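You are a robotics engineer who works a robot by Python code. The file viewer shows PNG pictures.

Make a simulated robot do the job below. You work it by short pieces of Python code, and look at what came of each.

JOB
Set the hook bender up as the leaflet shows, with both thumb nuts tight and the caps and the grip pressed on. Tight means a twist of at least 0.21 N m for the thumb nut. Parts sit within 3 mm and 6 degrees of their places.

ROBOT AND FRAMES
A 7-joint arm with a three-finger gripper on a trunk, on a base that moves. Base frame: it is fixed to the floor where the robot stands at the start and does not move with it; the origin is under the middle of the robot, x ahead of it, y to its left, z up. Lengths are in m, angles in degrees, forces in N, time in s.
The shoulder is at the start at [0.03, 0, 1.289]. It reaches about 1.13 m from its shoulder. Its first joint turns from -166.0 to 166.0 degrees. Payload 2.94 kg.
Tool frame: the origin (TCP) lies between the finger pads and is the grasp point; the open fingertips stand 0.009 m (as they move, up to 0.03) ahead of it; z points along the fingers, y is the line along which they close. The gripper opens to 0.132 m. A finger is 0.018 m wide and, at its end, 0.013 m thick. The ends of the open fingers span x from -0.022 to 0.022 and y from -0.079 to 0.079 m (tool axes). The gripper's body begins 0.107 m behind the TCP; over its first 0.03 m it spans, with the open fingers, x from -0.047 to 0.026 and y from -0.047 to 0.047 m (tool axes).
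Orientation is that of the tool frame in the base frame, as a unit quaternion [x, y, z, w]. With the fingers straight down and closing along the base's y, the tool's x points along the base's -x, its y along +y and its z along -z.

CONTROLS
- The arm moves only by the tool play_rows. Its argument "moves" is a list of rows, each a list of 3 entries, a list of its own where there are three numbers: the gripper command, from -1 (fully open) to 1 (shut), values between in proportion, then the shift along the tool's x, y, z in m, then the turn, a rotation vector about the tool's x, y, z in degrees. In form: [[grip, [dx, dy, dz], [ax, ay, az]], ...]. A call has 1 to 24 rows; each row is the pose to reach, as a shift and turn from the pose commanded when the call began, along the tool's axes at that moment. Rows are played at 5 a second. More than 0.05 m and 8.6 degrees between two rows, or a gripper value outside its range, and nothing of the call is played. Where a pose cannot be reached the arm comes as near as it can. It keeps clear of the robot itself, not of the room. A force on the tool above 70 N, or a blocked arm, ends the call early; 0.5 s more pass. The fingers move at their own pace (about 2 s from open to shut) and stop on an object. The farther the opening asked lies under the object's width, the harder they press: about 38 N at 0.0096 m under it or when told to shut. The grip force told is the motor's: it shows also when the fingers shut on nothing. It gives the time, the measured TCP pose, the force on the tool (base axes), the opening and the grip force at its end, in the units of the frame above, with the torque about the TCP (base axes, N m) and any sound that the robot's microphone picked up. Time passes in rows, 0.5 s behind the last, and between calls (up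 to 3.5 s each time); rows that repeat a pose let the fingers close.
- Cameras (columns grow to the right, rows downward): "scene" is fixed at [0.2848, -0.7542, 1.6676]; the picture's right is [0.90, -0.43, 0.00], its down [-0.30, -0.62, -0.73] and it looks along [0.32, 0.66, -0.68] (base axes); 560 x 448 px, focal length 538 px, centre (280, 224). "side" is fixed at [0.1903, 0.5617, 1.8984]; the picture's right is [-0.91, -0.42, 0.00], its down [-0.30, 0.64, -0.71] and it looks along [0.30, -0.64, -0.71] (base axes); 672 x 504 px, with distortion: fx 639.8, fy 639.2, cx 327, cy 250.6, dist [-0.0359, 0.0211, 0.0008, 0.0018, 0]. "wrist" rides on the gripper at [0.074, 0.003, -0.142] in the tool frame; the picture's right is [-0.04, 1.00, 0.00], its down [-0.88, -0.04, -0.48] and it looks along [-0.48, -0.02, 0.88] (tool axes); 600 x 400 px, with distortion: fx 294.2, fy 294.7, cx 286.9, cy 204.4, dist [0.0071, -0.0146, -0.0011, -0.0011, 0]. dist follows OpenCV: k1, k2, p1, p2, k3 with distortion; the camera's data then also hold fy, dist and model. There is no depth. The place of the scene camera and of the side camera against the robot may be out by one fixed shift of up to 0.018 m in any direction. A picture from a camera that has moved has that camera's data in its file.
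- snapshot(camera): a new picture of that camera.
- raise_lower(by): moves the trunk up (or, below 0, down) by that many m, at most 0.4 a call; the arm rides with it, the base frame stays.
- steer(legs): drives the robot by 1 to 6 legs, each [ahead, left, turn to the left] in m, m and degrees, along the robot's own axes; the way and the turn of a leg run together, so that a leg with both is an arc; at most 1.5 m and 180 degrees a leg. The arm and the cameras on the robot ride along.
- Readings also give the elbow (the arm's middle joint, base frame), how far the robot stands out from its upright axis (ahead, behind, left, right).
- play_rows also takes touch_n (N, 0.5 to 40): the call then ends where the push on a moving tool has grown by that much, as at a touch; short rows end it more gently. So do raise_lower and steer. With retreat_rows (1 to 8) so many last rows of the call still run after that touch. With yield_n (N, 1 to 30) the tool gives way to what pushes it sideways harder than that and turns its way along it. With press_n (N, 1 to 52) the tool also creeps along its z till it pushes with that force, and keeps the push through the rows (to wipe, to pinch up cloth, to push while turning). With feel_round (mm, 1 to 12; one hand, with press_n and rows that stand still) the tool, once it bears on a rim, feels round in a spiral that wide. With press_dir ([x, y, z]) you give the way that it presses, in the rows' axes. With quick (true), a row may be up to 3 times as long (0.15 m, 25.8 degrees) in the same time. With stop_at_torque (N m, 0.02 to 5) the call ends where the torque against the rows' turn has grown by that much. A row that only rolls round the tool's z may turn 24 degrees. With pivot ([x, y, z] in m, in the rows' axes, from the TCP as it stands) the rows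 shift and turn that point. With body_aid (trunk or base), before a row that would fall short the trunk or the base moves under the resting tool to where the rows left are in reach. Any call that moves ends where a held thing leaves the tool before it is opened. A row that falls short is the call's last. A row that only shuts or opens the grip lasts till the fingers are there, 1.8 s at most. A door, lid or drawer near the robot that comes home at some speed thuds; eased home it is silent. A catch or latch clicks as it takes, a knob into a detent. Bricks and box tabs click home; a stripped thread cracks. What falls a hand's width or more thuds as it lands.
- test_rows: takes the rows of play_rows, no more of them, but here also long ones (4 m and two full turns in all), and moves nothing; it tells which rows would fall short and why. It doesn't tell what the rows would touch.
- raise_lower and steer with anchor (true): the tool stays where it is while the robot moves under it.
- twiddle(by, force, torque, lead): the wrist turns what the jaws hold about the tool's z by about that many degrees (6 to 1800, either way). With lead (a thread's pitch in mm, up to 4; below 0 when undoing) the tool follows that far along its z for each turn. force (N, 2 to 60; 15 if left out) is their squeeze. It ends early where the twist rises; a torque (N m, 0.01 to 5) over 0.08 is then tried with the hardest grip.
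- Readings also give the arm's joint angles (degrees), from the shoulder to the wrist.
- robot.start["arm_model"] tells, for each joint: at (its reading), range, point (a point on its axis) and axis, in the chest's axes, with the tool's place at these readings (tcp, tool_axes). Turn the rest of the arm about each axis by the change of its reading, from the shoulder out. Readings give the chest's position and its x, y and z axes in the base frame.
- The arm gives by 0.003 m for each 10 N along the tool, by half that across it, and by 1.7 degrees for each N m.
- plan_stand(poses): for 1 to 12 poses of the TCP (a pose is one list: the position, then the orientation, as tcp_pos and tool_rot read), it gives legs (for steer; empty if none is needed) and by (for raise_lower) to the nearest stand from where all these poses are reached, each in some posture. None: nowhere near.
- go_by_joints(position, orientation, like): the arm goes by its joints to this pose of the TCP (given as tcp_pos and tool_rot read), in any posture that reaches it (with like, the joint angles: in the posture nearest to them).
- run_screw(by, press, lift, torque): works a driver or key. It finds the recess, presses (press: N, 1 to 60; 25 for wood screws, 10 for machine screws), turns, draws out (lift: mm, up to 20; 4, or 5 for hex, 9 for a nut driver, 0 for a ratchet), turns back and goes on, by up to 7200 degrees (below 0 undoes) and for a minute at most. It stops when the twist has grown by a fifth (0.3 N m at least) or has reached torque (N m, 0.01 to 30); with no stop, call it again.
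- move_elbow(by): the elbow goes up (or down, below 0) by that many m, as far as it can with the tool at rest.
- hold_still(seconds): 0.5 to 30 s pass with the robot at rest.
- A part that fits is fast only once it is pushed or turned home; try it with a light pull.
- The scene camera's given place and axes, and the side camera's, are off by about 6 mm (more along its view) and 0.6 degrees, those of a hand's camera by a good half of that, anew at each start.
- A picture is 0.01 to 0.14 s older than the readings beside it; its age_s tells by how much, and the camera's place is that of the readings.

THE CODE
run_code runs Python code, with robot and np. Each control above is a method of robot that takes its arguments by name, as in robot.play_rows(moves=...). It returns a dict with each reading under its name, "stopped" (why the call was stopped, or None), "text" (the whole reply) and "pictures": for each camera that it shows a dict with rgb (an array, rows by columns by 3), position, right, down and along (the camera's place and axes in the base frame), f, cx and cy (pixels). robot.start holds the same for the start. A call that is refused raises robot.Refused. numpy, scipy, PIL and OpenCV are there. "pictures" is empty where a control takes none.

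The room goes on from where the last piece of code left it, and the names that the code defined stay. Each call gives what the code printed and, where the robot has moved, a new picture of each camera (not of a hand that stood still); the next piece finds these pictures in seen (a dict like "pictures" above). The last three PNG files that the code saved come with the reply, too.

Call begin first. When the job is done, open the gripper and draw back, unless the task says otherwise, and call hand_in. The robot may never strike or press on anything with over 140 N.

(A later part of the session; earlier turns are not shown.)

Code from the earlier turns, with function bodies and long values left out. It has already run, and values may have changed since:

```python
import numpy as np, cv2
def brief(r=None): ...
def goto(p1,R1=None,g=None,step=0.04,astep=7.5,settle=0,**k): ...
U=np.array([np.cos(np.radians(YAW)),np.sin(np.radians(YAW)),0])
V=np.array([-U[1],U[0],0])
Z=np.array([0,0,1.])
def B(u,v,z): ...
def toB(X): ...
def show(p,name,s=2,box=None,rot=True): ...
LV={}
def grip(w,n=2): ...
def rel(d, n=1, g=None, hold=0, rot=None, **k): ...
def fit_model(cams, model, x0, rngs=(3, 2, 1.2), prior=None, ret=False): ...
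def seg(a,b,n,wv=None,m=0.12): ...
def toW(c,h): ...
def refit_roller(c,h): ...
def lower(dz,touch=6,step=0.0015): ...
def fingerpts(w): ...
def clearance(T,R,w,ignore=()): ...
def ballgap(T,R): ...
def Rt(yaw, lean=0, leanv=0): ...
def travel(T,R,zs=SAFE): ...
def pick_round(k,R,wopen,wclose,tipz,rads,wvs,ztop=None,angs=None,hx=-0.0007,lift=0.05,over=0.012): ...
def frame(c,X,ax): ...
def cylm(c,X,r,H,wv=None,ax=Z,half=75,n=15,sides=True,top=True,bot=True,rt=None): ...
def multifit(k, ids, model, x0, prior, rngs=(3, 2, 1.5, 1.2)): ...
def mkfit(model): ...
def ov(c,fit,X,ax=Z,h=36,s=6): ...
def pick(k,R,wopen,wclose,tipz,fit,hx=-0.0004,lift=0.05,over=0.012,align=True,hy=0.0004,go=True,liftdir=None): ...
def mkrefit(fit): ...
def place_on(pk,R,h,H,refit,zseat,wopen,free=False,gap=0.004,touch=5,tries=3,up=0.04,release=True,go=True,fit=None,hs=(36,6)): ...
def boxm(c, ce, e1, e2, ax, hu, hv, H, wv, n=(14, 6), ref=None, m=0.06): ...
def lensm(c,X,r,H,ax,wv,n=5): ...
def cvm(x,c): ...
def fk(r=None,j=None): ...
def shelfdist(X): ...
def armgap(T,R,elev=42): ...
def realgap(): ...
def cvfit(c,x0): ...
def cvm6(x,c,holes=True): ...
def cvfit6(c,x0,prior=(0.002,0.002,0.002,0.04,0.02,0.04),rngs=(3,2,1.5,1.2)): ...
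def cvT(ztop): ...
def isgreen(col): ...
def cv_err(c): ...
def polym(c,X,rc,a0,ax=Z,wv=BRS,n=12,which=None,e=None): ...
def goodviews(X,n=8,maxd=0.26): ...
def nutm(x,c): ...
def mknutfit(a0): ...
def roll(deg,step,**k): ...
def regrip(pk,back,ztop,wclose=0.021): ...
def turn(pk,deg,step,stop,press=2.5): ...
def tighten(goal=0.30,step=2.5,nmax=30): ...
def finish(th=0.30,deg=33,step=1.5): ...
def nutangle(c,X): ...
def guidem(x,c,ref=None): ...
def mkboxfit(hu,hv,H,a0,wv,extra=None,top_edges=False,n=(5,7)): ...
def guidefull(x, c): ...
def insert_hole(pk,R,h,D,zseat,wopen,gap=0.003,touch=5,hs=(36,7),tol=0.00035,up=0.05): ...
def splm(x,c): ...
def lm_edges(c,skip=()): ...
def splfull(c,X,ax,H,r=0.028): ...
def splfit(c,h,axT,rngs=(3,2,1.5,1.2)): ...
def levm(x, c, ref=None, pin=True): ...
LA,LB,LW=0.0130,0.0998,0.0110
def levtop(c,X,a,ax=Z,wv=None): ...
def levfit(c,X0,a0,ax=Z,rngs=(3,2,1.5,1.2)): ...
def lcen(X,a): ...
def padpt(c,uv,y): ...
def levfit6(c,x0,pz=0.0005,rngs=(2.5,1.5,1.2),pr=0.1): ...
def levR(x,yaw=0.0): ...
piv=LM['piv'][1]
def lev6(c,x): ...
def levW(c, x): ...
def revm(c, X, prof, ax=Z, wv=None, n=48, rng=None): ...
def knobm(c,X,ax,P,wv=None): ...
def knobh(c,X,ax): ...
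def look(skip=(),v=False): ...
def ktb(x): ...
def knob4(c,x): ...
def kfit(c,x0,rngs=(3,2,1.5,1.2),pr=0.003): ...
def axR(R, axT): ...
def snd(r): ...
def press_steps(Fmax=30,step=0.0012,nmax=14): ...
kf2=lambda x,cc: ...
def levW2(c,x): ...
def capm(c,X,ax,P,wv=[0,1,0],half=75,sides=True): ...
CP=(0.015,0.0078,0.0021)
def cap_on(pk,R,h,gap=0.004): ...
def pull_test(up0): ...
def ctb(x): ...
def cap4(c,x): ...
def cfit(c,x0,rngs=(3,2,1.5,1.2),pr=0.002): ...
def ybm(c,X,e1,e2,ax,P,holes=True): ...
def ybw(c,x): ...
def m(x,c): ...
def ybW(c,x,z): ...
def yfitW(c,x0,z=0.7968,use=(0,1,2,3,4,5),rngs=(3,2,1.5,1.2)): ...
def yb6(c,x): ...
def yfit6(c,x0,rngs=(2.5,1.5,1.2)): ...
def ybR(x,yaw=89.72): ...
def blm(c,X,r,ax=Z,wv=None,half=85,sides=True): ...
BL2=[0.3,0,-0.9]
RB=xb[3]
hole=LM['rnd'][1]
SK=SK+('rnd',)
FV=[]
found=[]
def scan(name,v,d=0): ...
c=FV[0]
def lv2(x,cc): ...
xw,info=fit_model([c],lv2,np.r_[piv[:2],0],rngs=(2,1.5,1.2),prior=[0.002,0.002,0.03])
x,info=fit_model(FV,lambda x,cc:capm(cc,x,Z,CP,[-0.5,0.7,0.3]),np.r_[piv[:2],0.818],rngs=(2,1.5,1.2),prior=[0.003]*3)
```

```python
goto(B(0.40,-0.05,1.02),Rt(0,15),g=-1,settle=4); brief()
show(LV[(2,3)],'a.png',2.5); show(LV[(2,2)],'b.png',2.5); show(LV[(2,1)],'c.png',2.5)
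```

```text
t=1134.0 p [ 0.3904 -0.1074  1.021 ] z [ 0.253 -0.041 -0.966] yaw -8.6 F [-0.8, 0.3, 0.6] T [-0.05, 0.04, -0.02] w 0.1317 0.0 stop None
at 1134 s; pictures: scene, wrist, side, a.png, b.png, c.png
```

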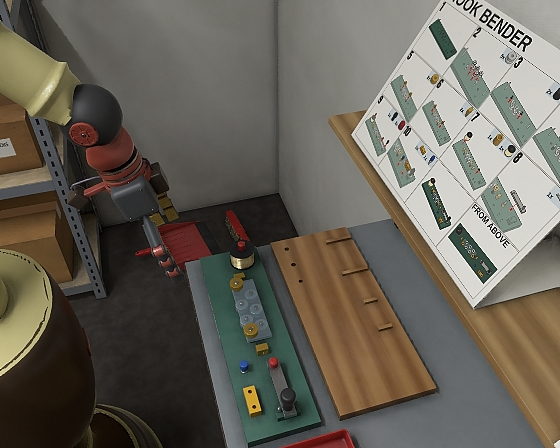

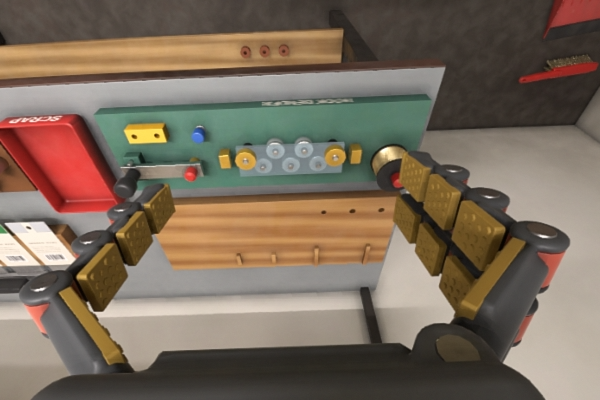

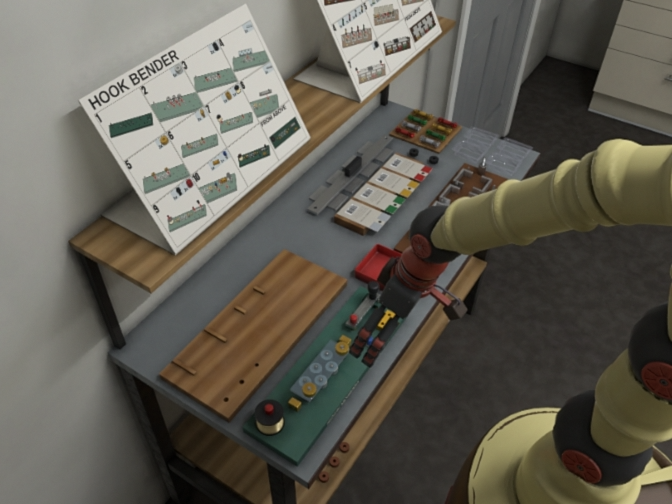

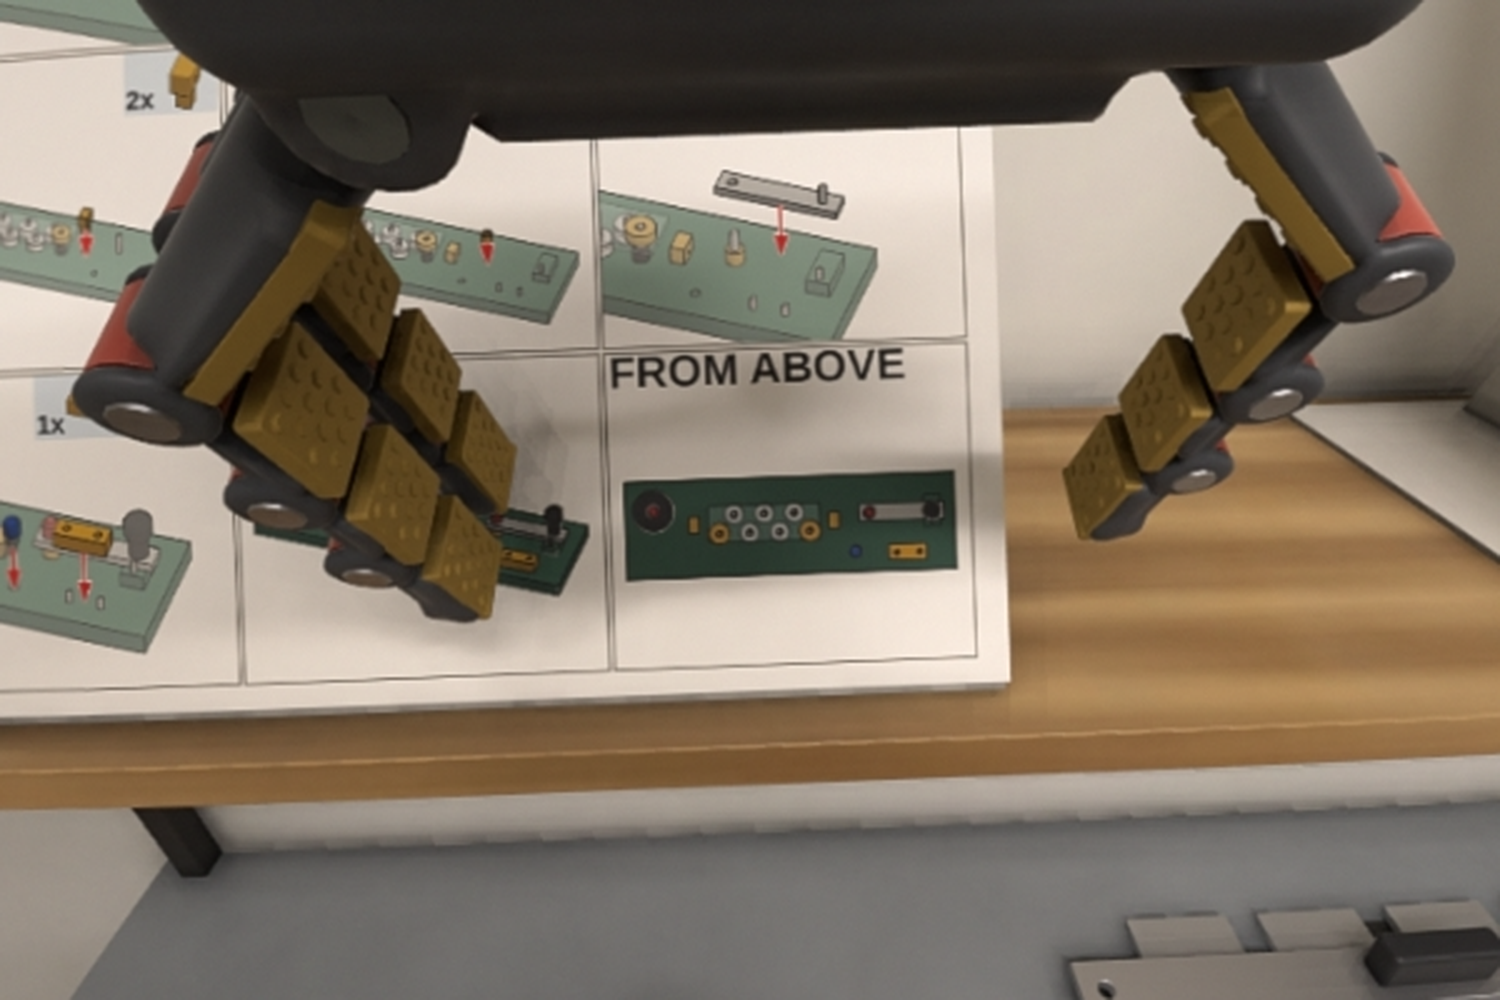

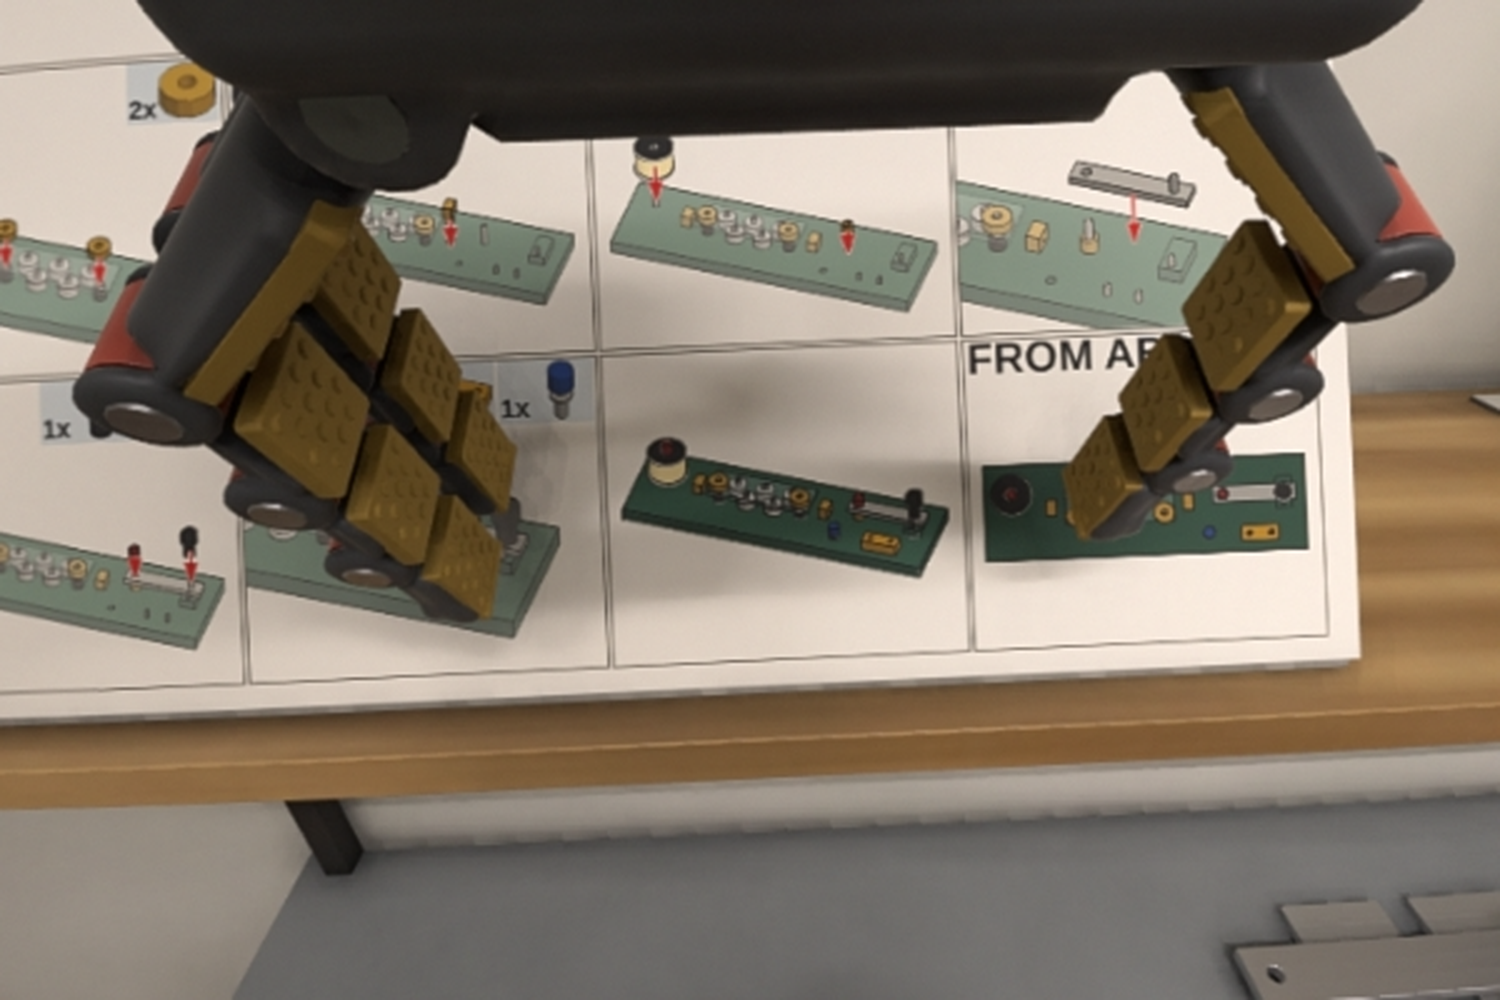

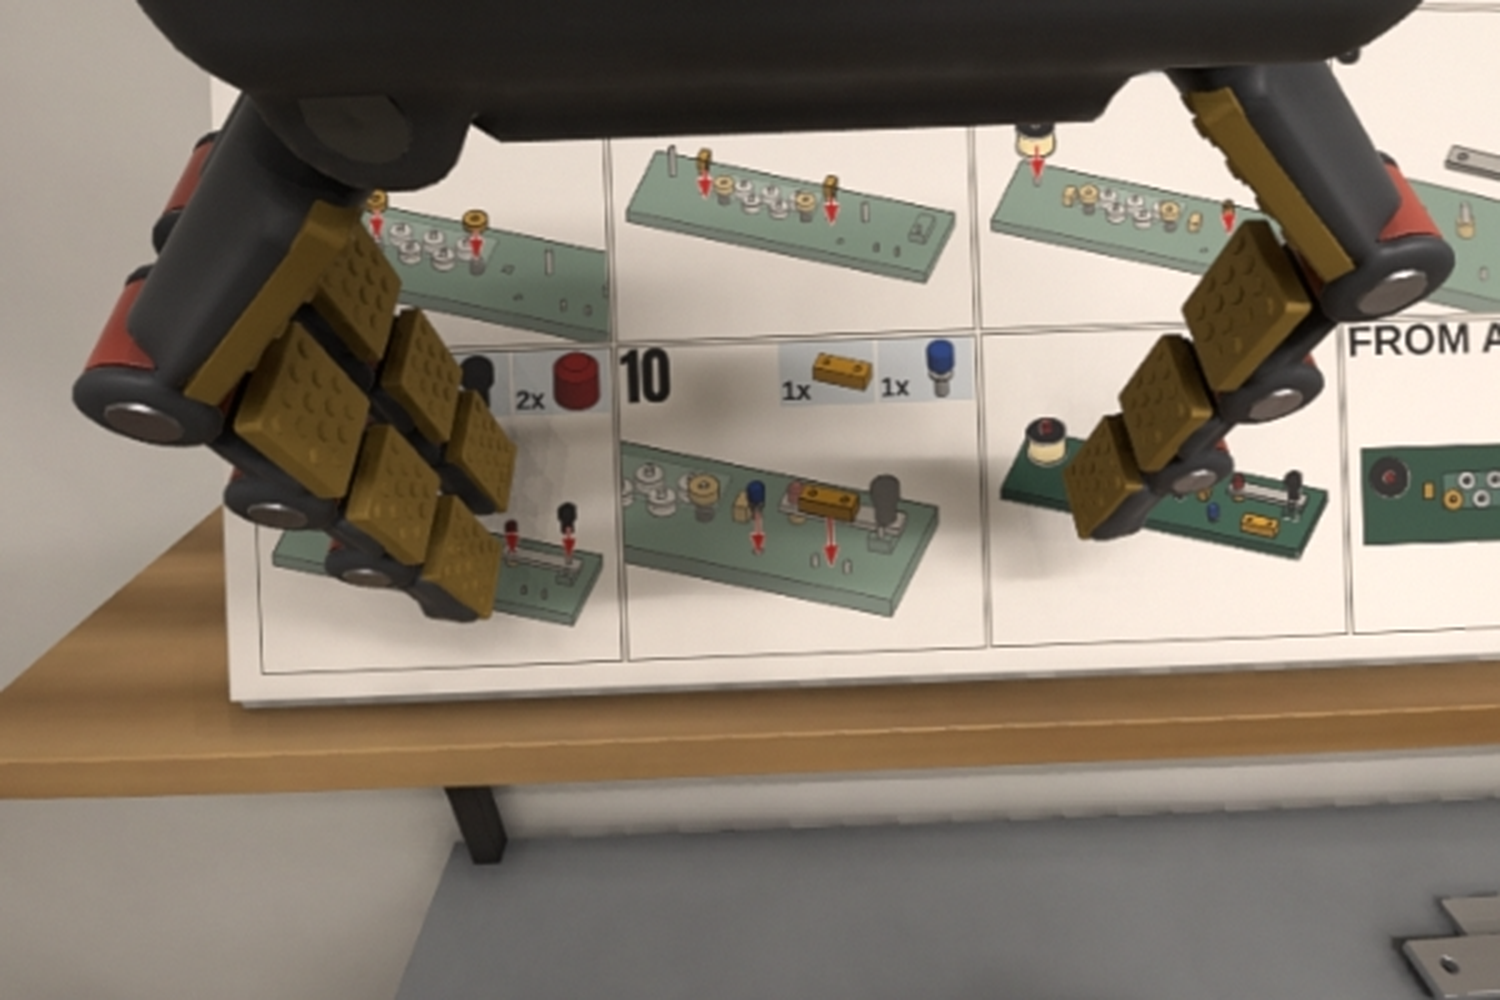

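Request:
hand_in()

```text
Handed in.
```

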